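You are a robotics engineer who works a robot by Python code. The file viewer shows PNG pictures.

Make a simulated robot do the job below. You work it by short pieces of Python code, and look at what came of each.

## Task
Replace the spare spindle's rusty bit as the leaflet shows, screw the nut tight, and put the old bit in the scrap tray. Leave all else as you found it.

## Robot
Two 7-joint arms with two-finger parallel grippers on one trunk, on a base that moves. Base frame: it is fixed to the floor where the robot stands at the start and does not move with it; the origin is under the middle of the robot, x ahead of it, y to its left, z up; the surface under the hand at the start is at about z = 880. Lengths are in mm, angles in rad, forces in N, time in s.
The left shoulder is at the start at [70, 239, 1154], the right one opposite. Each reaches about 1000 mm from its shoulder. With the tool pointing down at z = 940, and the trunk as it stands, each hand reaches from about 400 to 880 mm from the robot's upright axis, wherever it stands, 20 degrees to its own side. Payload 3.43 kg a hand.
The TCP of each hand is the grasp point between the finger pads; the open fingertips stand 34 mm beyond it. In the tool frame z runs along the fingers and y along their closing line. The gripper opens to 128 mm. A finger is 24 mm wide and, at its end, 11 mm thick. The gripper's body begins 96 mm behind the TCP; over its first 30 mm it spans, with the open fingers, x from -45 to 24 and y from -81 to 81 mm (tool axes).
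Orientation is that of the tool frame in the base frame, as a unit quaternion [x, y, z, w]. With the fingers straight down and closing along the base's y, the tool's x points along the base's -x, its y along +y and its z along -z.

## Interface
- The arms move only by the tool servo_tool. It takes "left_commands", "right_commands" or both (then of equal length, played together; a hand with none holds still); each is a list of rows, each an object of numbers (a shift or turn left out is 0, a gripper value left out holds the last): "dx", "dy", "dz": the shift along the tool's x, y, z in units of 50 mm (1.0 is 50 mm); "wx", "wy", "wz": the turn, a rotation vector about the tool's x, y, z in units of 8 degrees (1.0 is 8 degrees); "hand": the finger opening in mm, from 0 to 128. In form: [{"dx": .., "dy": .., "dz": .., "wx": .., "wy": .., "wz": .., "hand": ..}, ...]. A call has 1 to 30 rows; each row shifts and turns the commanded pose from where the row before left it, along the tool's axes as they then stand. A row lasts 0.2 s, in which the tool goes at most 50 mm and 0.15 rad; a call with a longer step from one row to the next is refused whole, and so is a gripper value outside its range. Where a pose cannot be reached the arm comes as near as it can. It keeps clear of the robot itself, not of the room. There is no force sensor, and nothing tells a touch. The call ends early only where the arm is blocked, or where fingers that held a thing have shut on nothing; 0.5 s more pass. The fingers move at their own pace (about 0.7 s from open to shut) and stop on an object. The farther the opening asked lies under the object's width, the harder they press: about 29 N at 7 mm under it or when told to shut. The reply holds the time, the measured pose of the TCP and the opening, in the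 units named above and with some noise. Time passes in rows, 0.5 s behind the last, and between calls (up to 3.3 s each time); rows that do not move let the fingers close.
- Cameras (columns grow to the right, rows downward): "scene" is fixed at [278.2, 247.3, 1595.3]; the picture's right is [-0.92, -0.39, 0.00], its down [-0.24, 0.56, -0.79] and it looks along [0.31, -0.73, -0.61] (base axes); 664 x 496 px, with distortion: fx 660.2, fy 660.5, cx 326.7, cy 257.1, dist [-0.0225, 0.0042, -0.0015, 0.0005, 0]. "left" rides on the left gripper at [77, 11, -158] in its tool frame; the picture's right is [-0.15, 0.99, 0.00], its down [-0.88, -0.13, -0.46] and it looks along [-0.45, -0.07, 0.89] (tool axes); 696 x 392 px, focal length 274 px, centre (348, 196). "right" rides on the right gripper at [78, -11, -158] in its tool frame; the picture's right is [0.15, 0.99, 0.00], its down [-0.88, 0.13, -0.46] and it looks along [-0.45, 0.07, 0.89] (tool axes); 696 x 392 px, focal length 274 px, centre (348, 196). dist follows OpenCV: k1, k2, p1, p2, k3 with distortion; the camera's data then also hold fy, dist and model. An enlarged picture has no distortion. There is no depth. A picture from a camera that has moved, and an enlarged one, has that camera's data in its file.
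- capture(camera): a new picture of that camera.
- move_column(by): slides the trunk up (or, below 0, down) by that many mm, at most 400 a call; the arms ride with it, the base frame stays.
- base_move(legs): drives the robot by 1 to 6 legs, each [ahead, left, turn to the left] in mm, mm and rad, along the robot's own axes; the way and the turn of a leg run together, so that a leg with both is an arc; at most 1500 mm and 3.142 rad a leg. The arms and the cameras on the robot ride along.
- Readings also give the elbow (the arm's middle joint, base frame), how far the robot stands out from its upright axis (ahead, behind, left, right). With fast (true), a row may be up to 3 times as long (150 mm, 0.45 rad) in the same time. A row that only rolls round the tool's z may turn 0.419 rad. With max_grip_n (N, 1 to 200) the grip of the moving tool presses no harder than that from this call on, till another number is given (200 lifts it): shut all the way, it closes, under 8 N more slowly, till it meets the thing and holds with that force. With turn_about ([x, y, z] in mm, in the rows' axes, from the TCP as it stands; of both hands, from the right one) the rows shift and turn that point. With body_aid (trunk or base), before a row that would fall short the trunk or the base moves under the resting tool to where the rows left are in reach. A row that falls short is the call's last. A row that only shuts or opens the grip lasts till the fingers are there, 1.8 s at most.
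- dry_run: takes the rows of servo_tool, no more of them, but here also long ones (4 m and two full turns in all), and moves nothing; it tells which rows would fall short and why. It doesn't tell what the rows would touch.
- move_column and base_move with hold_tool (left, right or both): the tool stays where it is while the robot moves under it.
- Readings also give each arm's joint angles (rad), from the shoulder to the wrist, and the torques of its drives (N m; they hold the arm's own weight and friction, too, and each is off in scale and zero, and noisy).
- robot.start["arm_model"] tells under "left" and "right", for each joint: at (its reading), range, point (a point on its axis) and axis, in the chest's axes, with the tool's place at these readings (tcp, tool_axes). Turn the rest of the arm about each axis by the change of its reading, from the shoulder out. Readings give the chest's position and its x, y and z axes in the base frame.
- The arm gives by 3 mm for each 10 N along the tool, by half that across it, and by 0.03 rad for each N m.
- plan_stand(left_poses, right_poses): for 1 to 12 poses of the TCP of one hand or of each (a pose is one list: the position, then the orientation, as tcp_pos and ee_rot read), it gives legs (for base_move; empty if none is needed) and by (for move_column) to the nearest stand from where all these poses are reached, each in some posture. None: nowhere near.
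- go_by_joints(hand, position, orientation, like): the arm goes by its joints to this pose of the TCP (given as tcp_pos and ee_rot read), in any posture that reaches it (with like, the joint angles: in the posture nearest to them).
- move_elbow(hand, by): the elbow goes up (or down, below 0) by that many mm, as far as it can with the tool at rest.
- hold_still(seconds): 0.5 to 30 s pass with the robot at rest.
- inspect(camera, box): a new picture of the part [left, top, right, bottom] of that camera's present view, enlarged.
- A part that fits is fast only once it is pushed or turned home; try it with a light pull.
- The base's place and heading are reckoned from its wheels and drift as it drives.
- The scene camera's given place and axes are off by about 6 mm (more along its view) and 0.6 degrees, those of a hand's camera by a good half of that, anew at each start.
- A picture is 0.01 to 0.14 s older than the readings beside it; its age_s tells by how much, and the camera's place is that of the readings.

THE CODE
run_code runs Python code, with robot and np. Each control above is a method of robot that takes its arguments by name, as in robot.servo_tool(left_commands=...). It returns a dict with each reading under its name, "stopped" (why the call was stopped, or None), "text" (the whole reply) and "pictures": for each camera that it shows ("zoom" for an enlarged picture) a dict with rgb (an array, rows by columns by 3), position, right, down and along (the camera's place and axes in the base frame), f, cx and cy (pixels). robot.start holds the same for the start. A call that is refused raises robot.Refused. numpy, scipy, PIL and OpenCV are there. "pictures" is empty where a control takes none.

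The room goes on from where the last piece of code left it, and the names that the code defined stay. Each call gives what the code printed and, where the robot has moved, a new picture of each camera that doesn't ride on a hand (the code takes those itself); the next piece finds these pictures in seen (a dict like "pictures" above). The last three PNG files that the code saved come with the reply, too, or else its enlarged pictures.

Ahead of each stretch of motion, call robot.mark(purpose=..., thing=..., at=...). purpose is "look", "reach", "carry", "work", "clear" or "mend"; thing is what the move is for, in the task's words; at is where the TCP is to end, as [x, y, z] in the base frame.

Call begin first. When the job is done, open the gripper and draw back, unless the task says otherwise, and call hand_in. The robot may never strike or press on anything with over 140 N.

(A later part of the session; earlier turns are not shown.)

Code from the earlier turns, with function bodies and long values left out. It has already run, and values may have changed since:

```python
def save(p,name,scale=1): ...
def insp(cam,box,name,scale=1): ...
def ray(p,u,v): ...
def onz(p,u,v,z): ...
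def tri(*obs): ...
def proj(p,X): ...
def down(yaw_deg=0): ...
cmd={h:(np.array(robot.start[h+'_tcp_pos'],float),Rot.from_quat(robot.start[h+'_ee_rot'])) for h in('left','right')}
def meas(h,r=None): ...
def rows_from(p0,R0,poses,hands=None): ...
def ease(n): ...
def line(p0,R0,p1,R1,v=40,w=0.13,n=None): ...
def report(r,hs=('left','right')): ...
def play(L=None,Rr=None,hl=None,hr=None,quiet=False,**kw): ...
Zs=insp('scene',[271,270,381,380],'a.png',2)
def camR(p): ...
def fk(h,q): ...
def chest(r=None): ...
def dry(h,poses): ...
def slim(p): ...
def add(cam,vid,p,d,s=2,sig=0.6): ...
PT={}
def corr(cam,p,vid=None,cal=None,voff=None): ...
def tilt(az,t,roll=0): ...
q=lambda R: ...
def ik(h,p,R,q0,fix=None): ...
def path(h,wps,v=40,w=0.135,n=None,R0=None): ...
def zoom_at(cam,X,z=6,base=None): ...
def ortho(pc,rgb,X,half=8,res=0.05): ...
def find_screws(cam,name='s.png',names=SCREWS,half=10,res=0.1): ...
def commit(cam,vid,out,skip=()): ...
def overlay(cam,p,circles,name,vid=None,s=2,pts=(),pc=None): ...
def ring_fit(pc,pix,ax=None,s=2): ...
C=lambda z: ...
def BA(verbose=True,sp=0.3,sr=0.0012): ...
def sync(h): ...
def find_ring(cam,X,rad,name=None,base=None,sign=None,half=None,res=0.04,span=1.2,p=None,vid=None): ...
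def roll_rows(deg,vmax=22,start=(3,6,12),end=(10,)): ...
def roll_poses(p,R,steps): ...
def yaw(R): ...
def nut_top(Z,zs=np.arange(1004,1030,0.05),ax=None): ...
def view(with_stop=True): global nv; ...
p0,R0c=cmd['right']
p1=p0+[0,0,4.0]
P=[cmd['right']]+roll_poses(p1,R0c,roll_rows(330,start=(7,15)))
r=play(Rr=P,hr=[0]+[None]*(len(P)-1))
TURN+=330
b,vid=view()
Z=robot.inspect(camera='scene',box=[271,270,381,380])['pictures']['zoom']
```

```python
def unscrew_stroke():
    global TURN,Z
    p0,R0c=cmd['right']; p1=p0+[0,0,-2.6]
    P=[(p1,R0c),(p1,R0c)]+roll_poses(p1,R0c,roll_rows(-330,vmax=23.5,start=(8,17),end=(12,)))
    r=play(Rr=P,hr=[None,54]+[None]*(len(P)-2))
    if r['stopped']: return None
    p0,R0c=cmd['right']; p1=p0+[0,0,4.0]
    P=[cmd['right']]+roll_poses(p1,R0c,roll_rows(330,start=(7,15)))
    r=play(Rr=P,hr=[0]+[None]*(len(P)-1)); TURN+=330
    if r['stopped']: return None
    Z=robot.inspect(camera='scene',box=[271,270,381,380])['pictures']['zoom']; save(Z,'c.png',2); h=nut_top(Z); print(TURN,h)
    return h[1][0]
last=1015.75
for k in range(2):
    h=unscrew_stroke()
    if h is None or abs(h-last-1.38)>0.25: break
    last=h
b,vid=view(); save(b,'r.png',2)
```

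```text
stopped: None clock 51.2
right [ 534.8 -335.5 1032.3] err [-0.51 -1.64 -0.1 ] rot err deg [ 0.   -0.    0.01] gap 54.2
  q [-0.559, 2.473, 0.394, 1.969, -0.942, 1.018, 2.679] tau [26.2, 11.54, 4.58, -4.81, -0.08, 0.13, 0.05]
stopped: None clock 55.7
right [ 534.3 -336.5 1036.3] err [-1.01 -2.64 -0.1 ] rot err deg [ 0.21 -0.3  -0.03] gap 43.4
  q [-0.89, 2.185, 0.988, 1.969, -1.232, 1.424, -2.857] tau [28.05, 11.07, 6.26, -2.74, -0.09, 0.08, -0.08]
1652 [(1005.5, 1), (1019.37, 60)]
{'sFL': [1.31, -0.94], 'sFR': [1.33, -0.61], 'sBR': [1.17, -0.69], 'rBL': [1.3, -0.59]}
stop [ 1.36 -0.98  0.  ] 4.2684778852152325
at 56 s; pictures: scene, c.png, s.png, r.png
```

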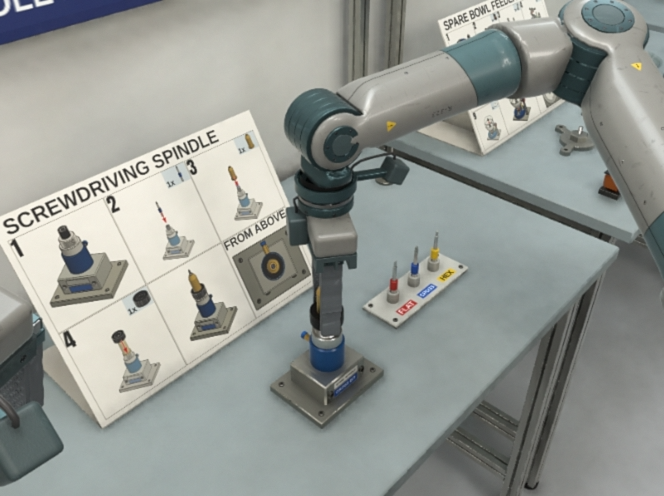

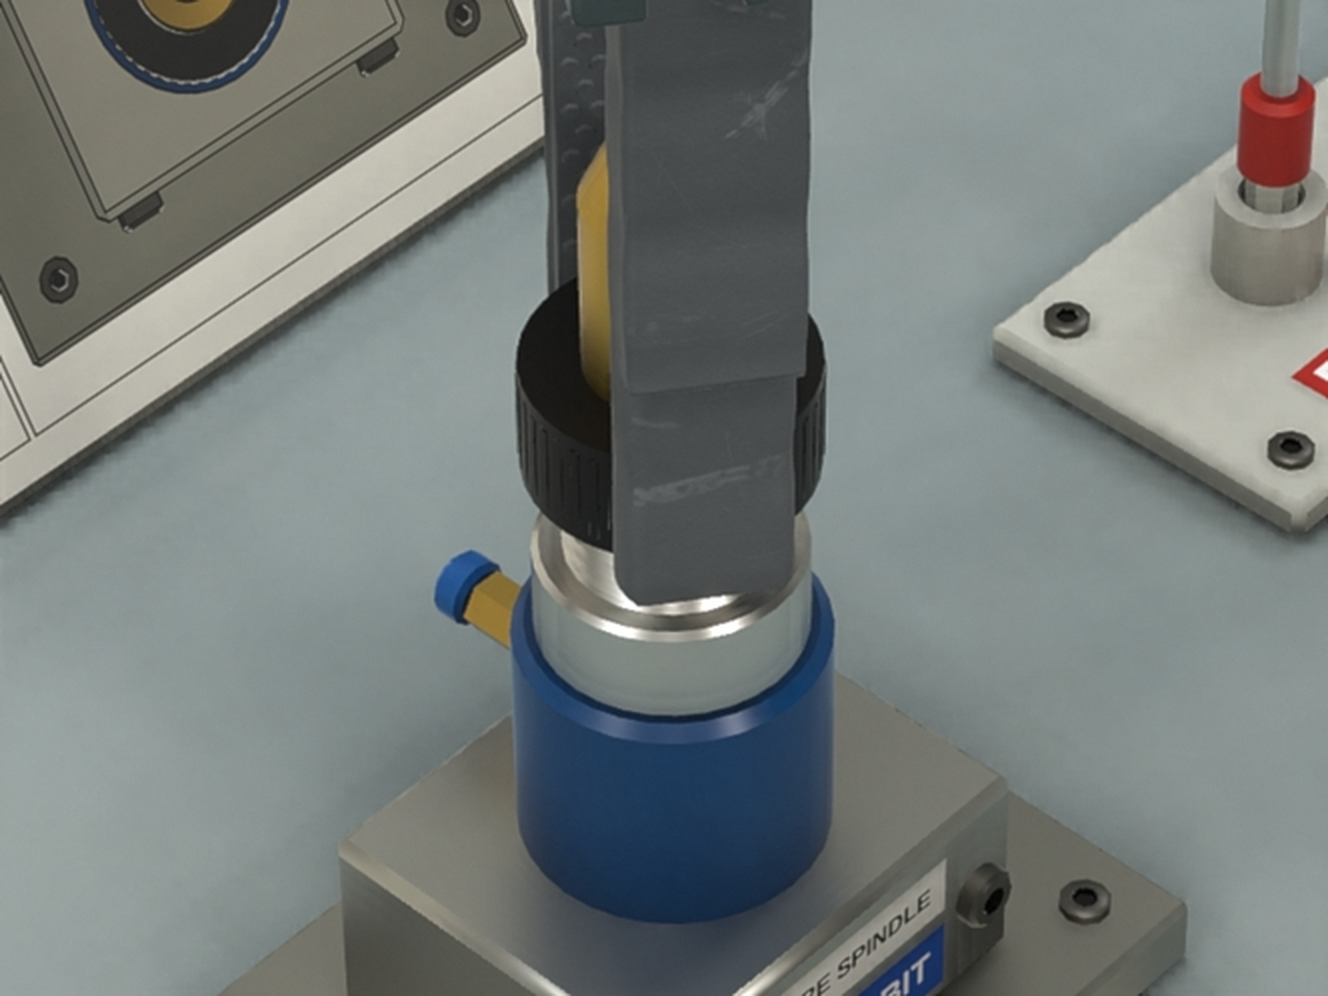

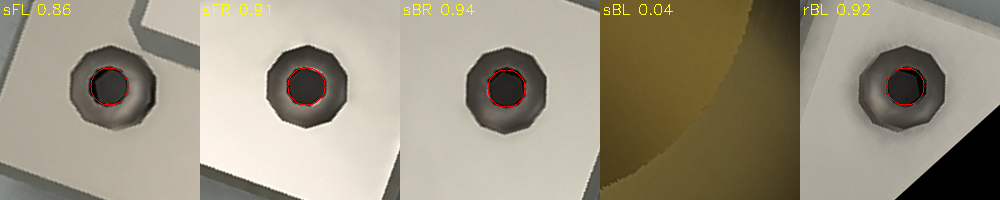

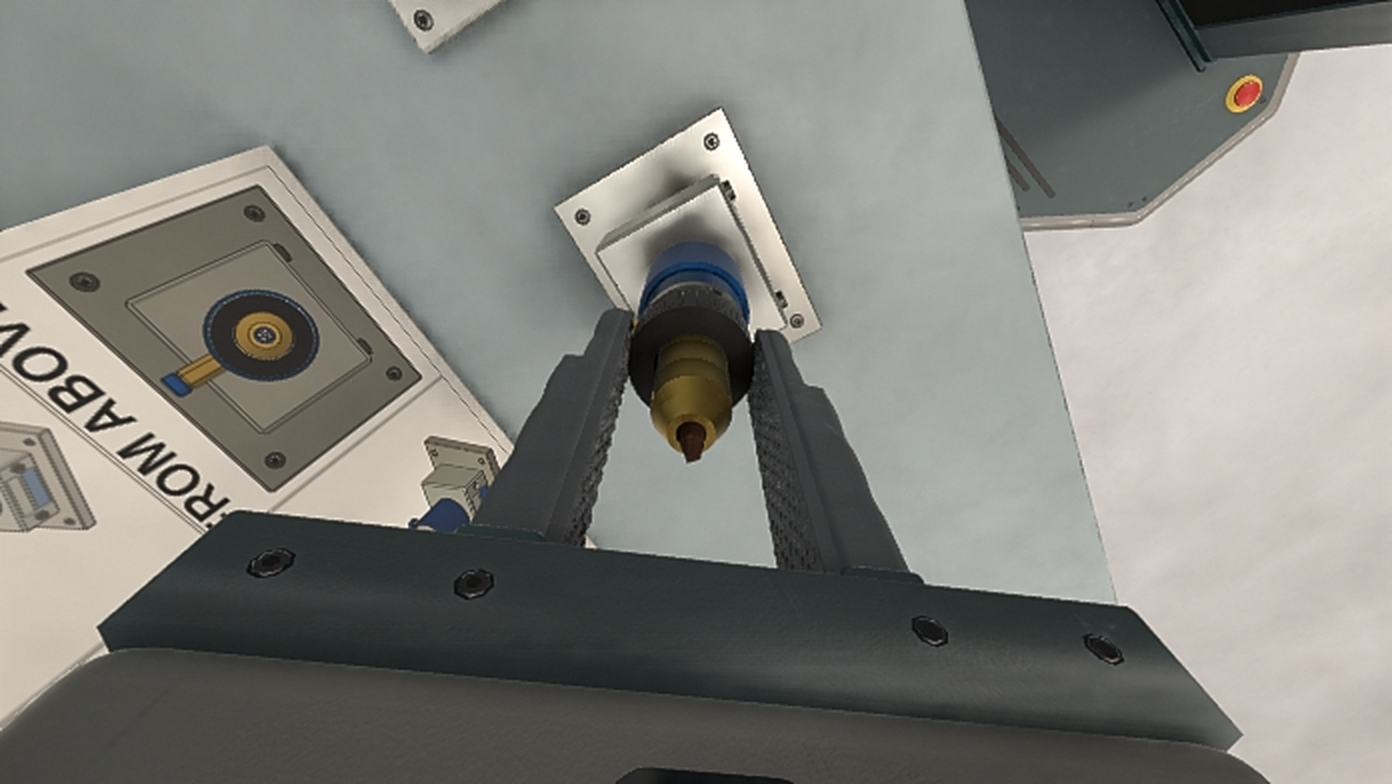

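```python
p0,R0c=cmd['right']
robot.mark(purpose='carry',thing='nut',at=[421,-432,916])
P=[(p0+[0.6*min(1,d/6),0.6*min(1,d/6),d],R0c) for d in(3,8,15,24,35,48,62,77,90)]
r=play(Rr=P)
b,vid=view(); save(b,'r.png',2)
Z=robot.inspect(camera='scene',box=[261,250,394,350])['pictures']['zoom']; save(Z,'c.png',2); Zsl=Z
BA(sp=0.7,sr=0.002)
```

```text
stopped: stopped in row 6 (right hand): the held thing left the tool; the commanded pose is now the measured one clock 57.5
right [ 535.1 -335.2 1076.6] err [ -0.81  -1.94 -49.8 ] rot err deg [ 0.21 -0.3  -0.03] gap 23.5
  q [-0.838, 2.197, 1.021, 1.929, -1.171, 1.494, -2.88] tau [27.64, 11.38, 6.12, -3.4, -0.09, -0.01, 0.02]
clock: 57.5
left_tcp_pos: [589.4, 131.2, 1233.0]
left_ee_rot: [0.002, 0.987, 0.001, 0.158]
left_finger_gap: 127.8
left_joint angles: [2.138, 0.546, -1.518, 1.751, -1.328, 1.709, -1.918]
left_joint torques: [22.09, -1.98, 4.31, -5.49, -0.06, -0.27, 0.22]
left_elbow: [392.2, 432.7, 1360.7]
right_tcp_pos: [535.1, -335.2, 1076.6]
right_ee_rot: [-0.292, 0.956, 0.001, 0.003]
right_finger_gap: 23.5
right_joint angles: [-0.838, 2.197, 1.021, 1.929, -1.171, 1.494, -2.88]
right_joint torques: [27.64, 11.38, 6.12, -3.4, -0.09, -0.01, 0.02]
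right_elbow: [284.2, -567.7, 1324.4]
right joints allow a turn about the tool's z of: [6.109, -0.175]
trunk travel left (down, up): [-634.0, 306.0]
robot x, y, heading: [1.5, -1.0, -0.002]
stands out: [611.0, 299.0, 503.0, 656.0]
chest position: [4.3, -1.0, 1153.9]
chest axes: [[1.0, 0.0, -0.0035], [0.0, 1.0, 0.0007], [0.0035, -0.0007, 1.0]]
stopped in row 6 (right hand): the held thing left the tool; the commanded pose is now the measured one
{'sFL': [0.83, -0.59], 'sFR': [0.85, -0.39], 'sBR': [0.69, -0.35], 'rBL': [0.75, -0.35]}
stop [ 0.23 -0.49  0.  ] 4.542526742598855
rms px 0.149 n 98 worst [('r0', 'stop', [-0.5, 0.2]), ('r0', 'rFR', [-0.4, 0.4]), ('r0', 'sFR', [0.4, -0.3])]
scene [0.57 3.79 5.01] [ 0.06 -0.68  0.19] sd [1.96 1.46 2.42] [0.08 0.14 0.11]
left [-1.45  0.52  4.21] [-0.07  0.08  0.45] sd [1.64 1.99 2.37] [0.2  0.18 0.19]
right [ 2.03 -1.97  1.67] [-0.07 -0.17  0.23] sd [0.34 0.41 0.81] [0.06 0.08 0.15]
l0 [ 0.   -0.08  0.05] [ 0.01 -0.01 -0.05]
l1 [ 0.1  -0.01 -0.12] [ 0.02 -0.01  0.02]
r0 [ 0.49 -0.66  0.36] [-0.07 -0.09  0.01]
r1 [ 0.03 -0.58  0.32] [-0.04 -0.02 -0.  ]
r10 [-0.16  0.52 -0.63] [0.01 0.02 0.05]
r11 [ 0.25 -0.3   0.48] [-0.1   0.03 -0.04]
r12 [-0.09  0.16 -0.57] [-0.05  0.    0.1 ]
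r13 [-1.43  0.31  0.39] [-0.   -0.13  0.01]
r14 [-0.16 -0.04  0.51] [0.01 0.01 0.02]
r2 [-0.16 -0.19 -0.62] [ 0.01  0.   -0.05]
r3 [ 0.17 -0.72  0.56] [-0.03  0.03 -0.02]
r4 [ 0.01  0.65 -0.39] [ 0.03 -0.01 -0.07]
r5 [-0.08 -0.4   0.47] [ 0.06  0.05 -0.06]
r6 [0.45 0.05 0.22] [ 0.06  0.   -0.02]
r7 [ 0.22  0.34 -0.3 ] [-0.01  0.02  0.  ]
r8 [ 0.14  0.33 -0.32] [ 0.03 -0.03  0.03]
r9 [-0.16  0.56 -0.66] [0.01 0.02 0.  ]
plate centre [ 535.04 -335.38  893.51] stop [ 534.94 -335.35 1061.12] [0.29 0.31 0.5 ] ctip [ 486.54 -583.4   966.27]
at 58 s; pictures: scene, s.png, r.png, c.png
```

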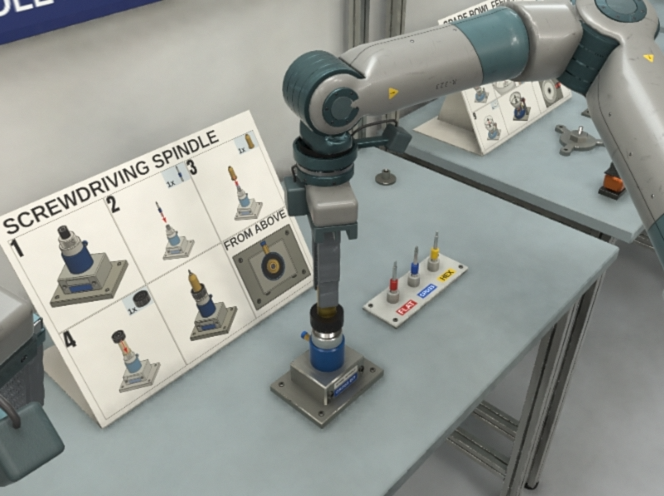

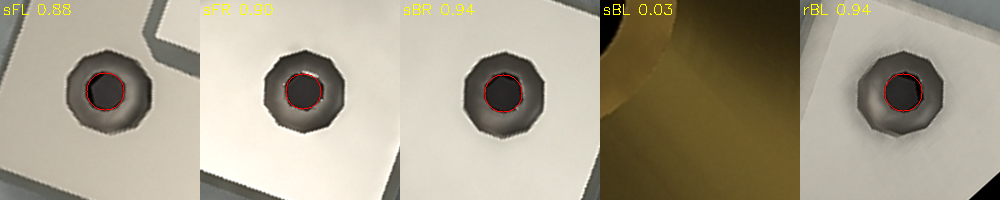

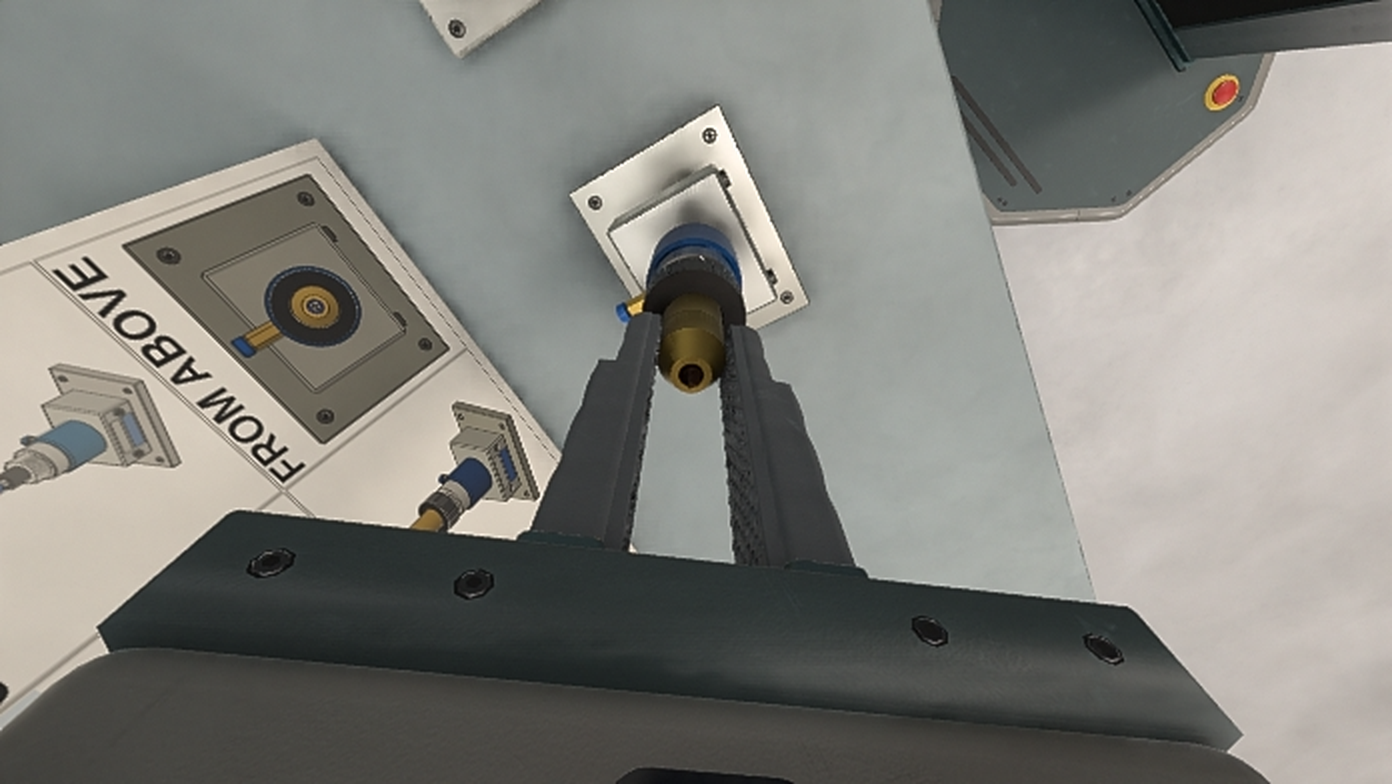

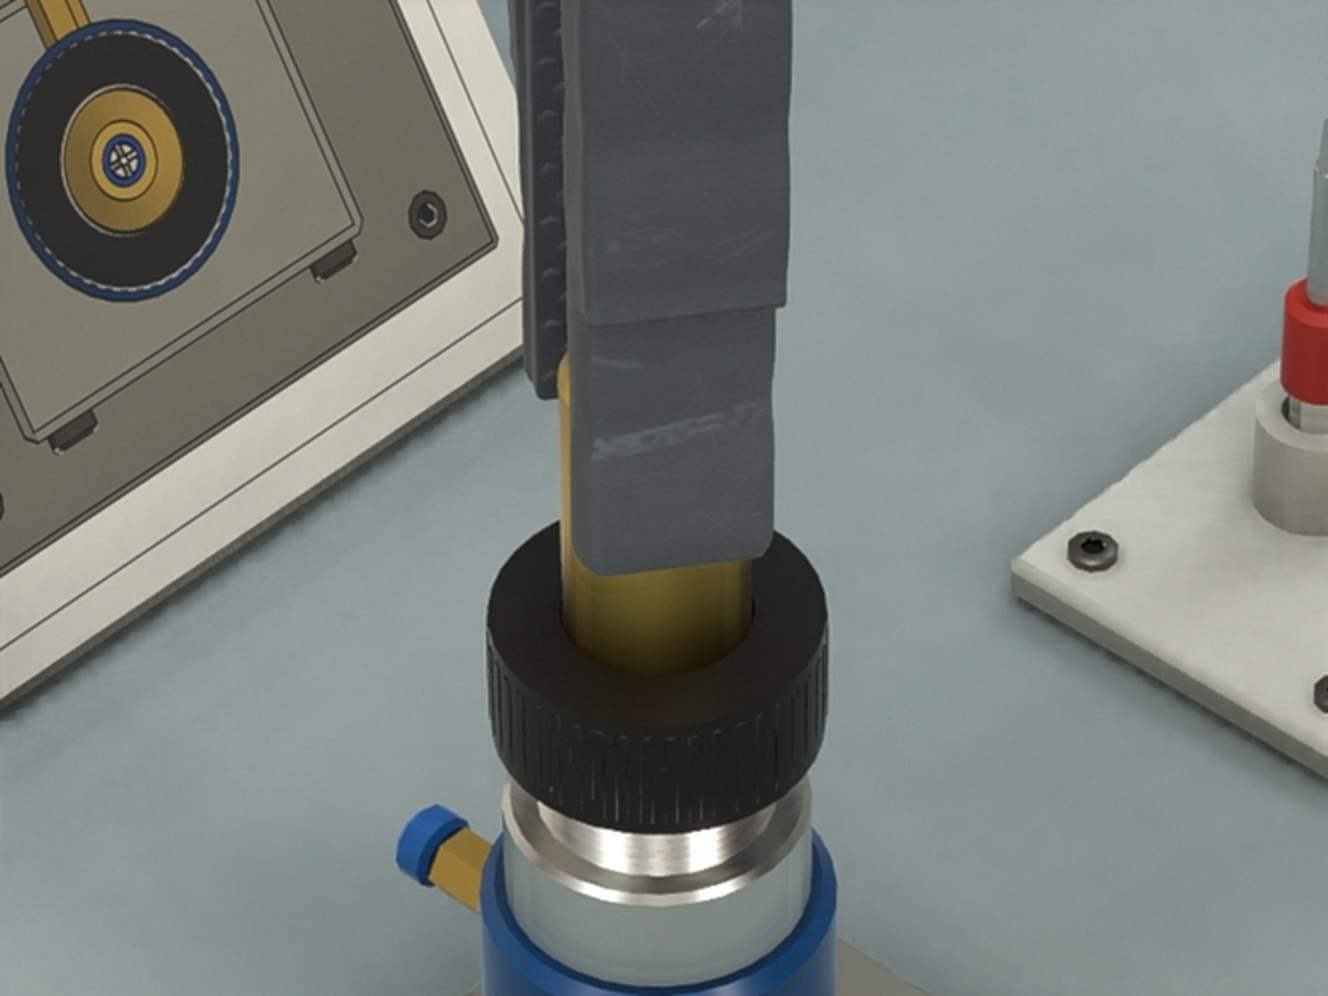

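```python
cmd['right']=meas('right'); AX=PT['stop'][:2].copy()
Z=robot.inspect(camera='scene',box=[271,270,381,380])['pictures']['zoom']; print('start',nut_top(Zs),'now',nut_top(Z)); save(Z,'c.png',2)
Zh=zoom_at('right',[AX[0],AX[1],1035],3.5); save(Zh,'a.png',2)
for z in(1061,1065,1068,1071):
    Y,rad,o=find_ring('right',[AX[0],AX[1],z],4.25,'b%d.jpg'%z,sign=1,vid=vid,span=2); print(z,Y[:2]-AX,rad)
Zh2=zoom_at('right',[AX[0],AX[1],1060],6); save(Zh2,'b.png',2)
```

```text
start [(1009.95, 76), (1010.2, 80)] now [(1016.5, 61), (1016.02, 79)]
1061 [2.43 1.13] 4.444984958972965
1065 [ 0.97 -0.14] 4.339737943290377
1068 [-0.13 -1.09] 4.260747804183384
1071 [-1.23 -2.04] 4.181706362260619
at 58 s; pictures: c.png, a.png, b.png
```

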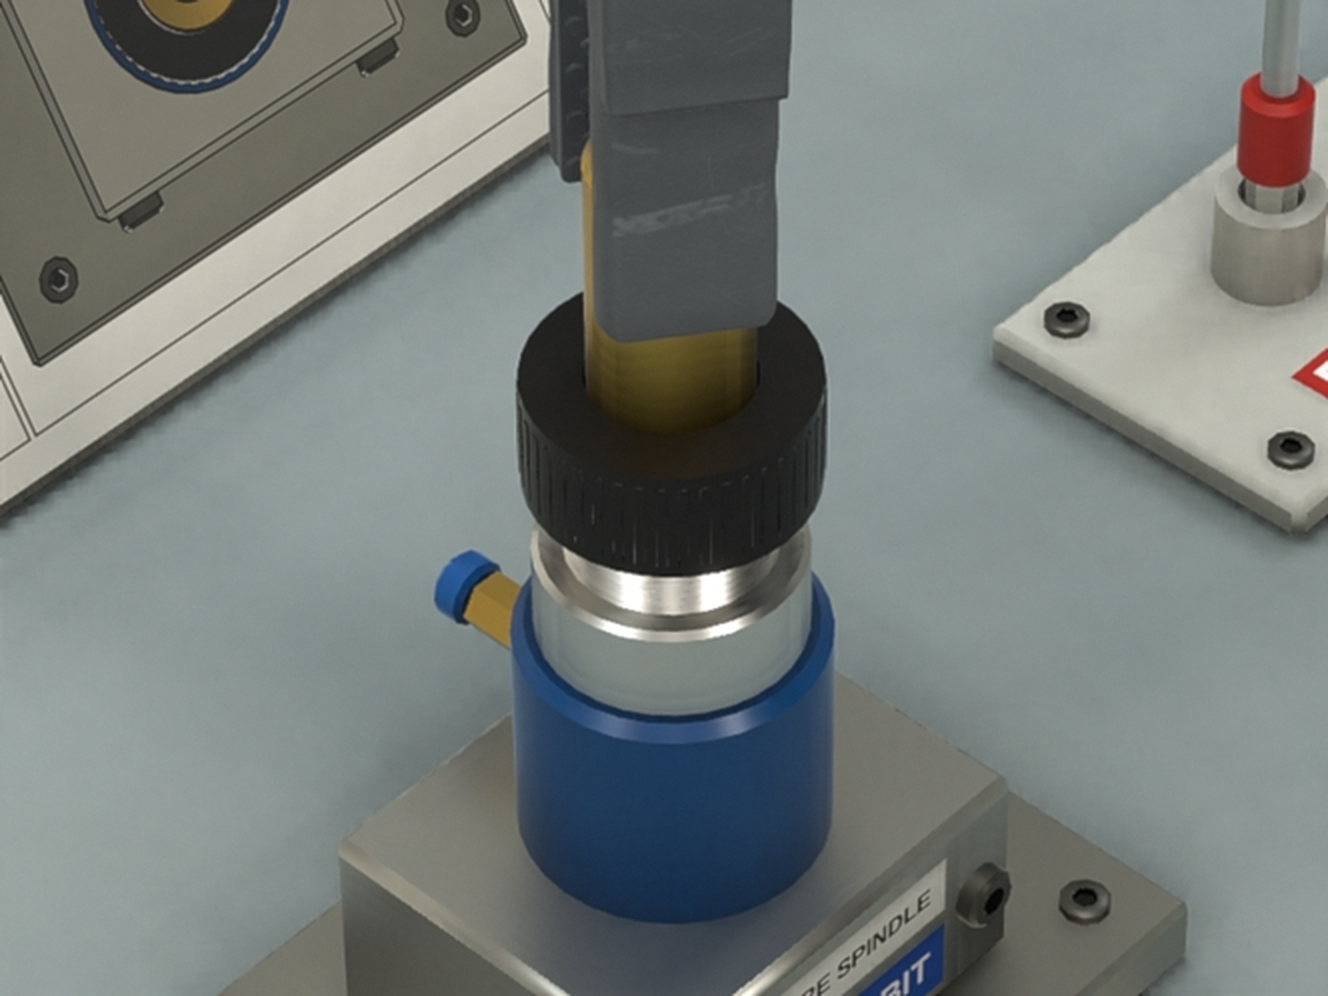

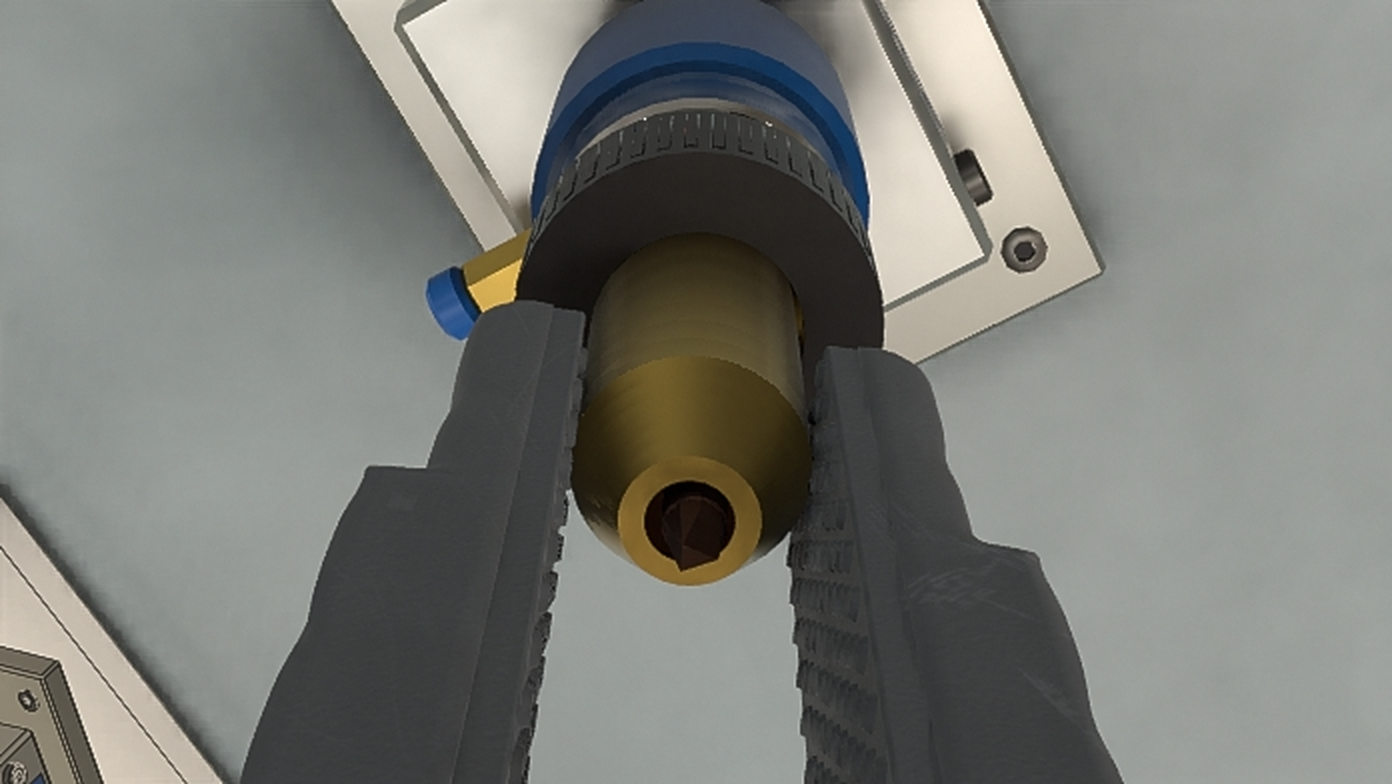

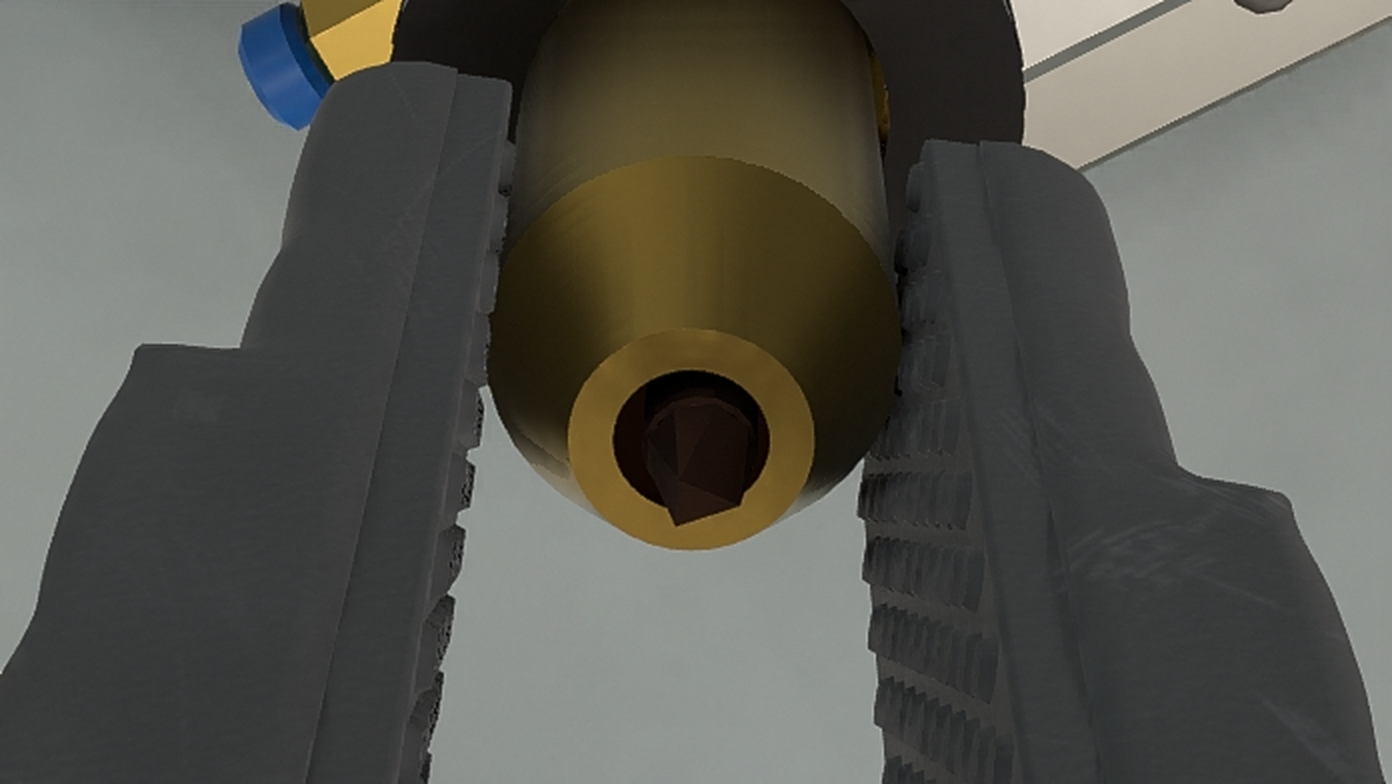

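```python
robot.mark(purpose='carry',thing='sleeve with the nut on it',at=[421,-432,960])
p0,R0c=cmd['right']
P=[(p0+[0.1,0.6,d],R0c) for d in(1.5,3.5,6)]
r=play(Rr=P)
Z=robot.inspect(camera='scene',box=[271,270,381,380])['pictures']['zoom']; print('now',nut_top(Z)); save(Z,'c.png',2)
Zh2=zoom_at('right',[AX[0],AX[1],1066],6); save(Zh2,'b.png',2)
```

```text
stopped: None clock 58.6
right [ 535.3 -334.7 1081. ] err [ 0.1 -0.1 -1.6] rot err deg [0.11 0.03 0.  ] gap 23.5
  q [-0.831, 2.203, 1.023, 1.922, -1.162, 1.501, -2.882] tau [29.01, 12.06, 6.49, -3.86, 0.05, 0.12, -0.07]
now [(1020.3, 72), (1021.27, 76)]
at 59 s; pictures: scene, c.png, b.png
```

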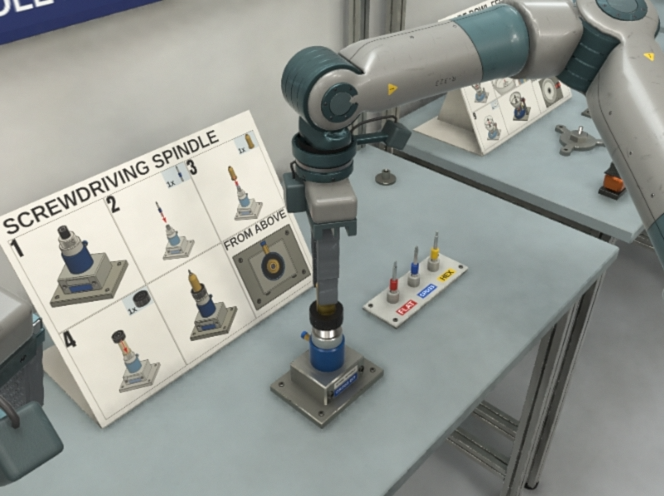

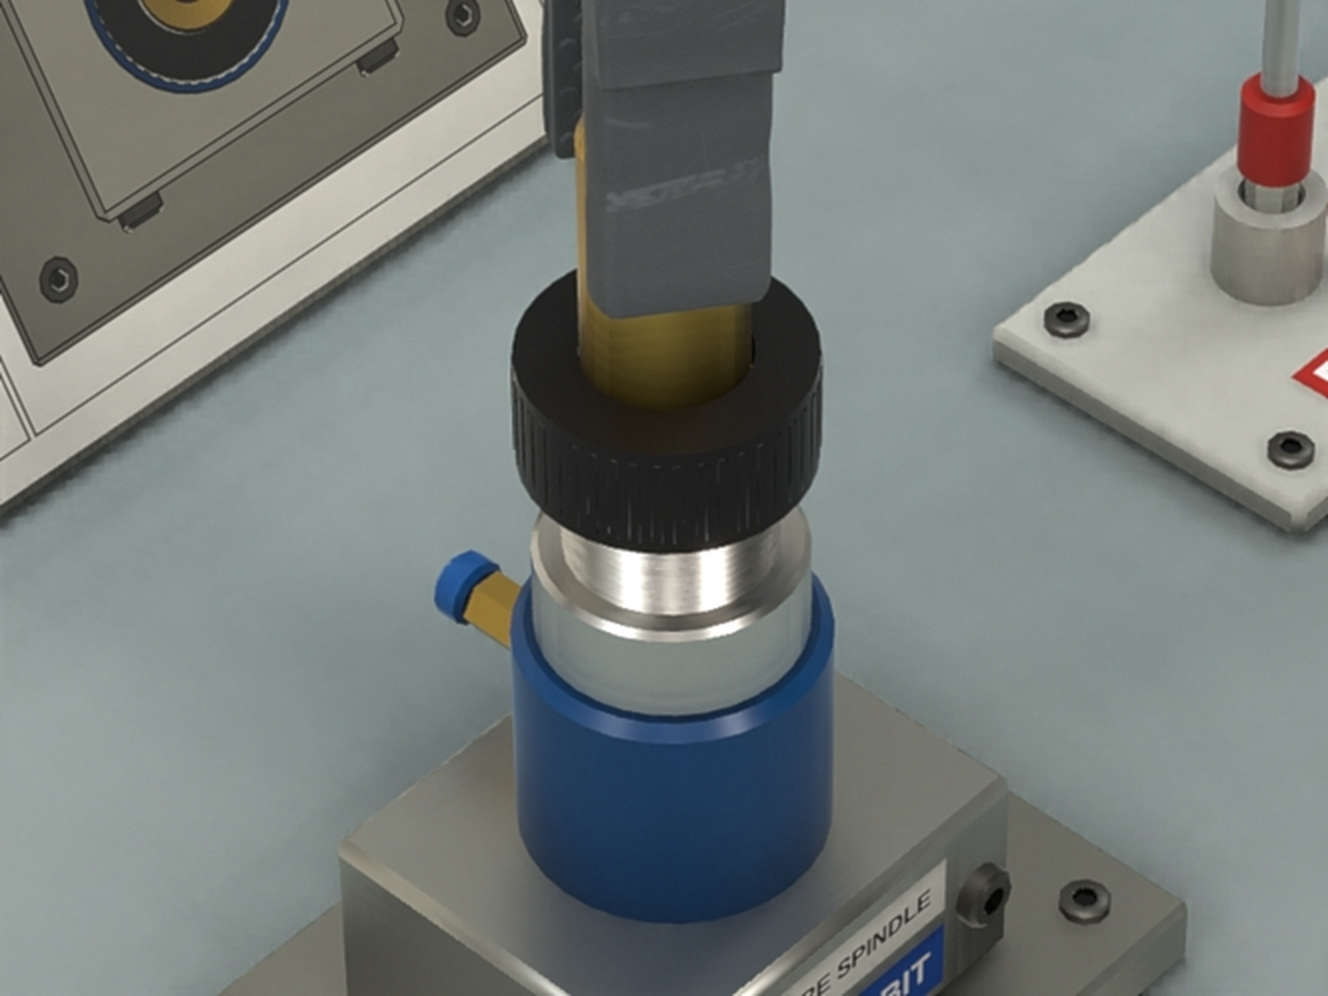

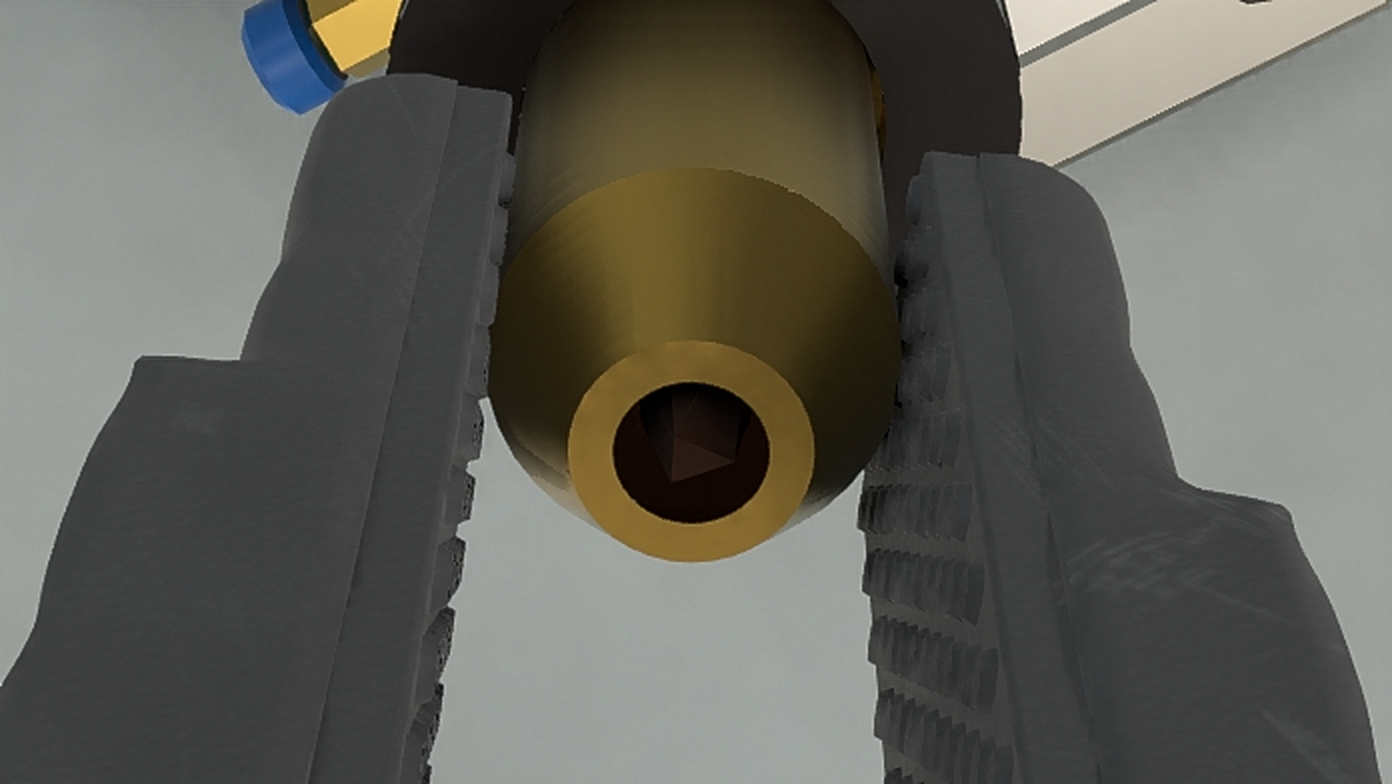

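```python
p0,R0c=cmd['right']
P=[(p0+[-0.35,-0.15,d],R0c) for d in(2,4.5,7,10)]
r=play(Rr=P)
Z=robot.inspect(camera='scene',box=[271,260,381,370])['pictures']['zoom']; print('now',nut_top(Z,np.arange(1015,1040,0.05))); save(Z,'c.png',2)
Zh2=zoom_at('right',[AX[0],AX[1],1076],6); save(Zh2,'b.png',2)
```

```text
stopped: None clock 59.8
right [ 535.2 -334.7 1091.7] err [ 0.35  0.05 -0.9 ] rot err deg [0.11 0.03 0.  ] gap 23.5
  q [-0.813, 2.206, 1.028, 1.911, -1.147, 1.518, -2.889] tau [28.87, 12.67, 6.36, -4.07, 0.04, 0.11, -0.07]
now [(1032.22, 61), (1031.15, 74)]
at 60 s; pictures: scene, c.png, b.png
```

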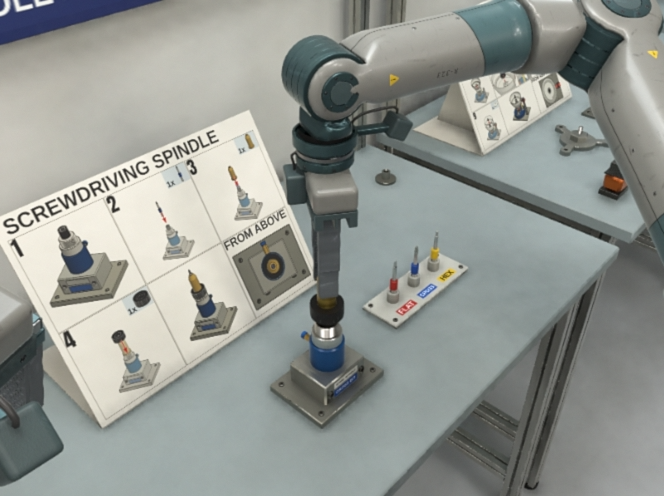

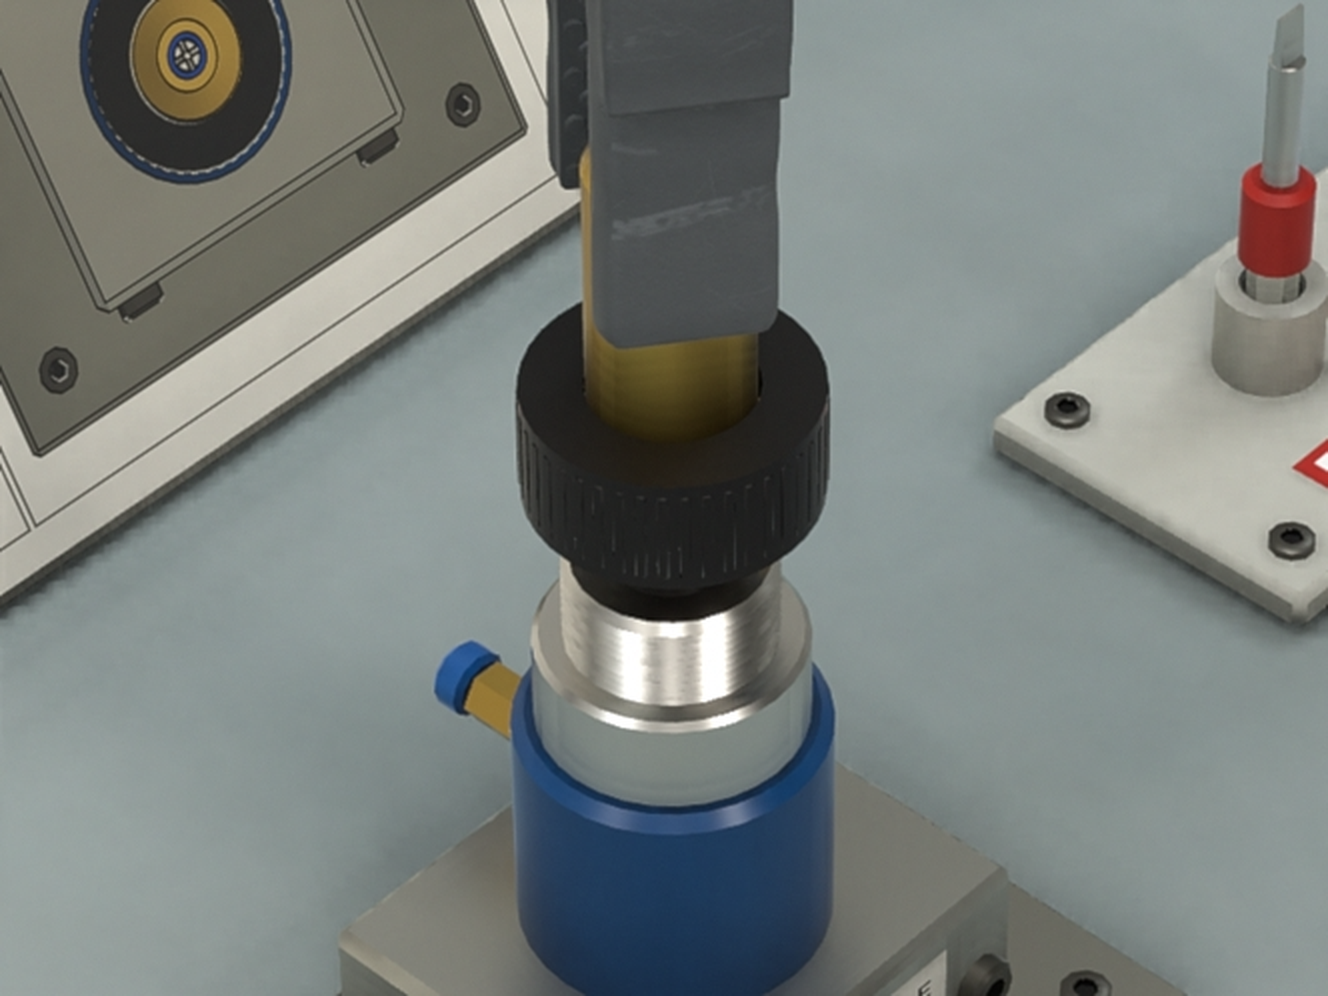

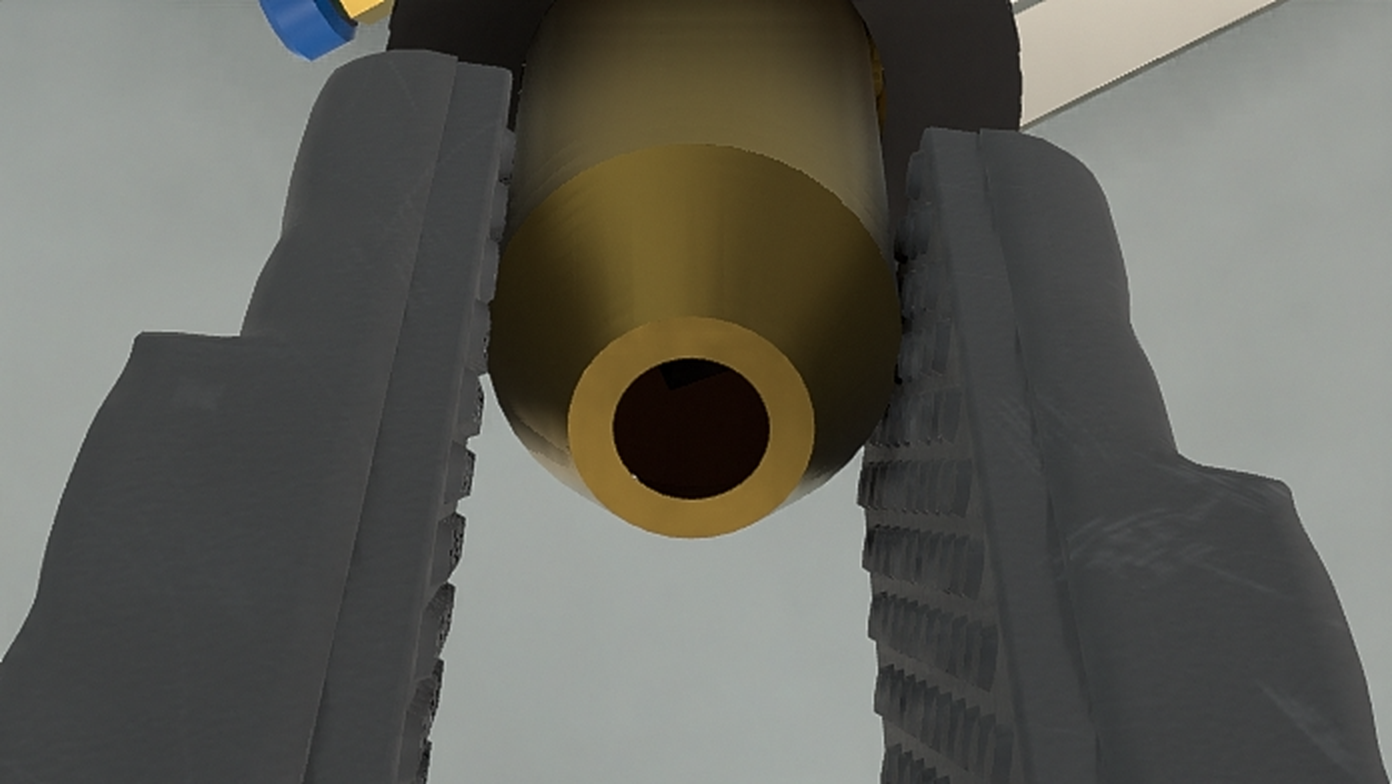

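```python
p0,R0c=cmd['right']
P=[(p0+[0.3,0.1,d],R0c) for d in(3,7,12,18,25,34,45,58,70,77)]
r=play(Rr=P)
b,vid=view(False); save(b,'r.png',2)
Zb=robot.inspect(camera='scene',box=[271,265,381,348])['pictures']['zoom']; save(Zb,'c.png',2)
Zhb=zoom_at('right',[AX[0],AX[1],1035],6); save(Zhb,'b.png',2); vid_b=vid
```

```text
stopped: None clock 62.3
right [ 535.9 -336.3 1169.3] err [ 0.75 -1.65 -0.3 ] rot err deg [-0.14  0.08  0.11] gap 23.5
  q [-0.724, 2.251, 1.075, 1.794, -1.045, 1.649, -2.937] tau [28.63, 13.27, 6.26, -4.59, 0.04, 0.13, -0.09]
{'sFL': [-0.12, -0.56], 'sFR': [-0.22, -0.67], 'sBR': [-0.14, -0.71], 'rBL': [-0.3, -0.88]}
at 62 s; pictures: scene, r.png, c.png, b.png
```

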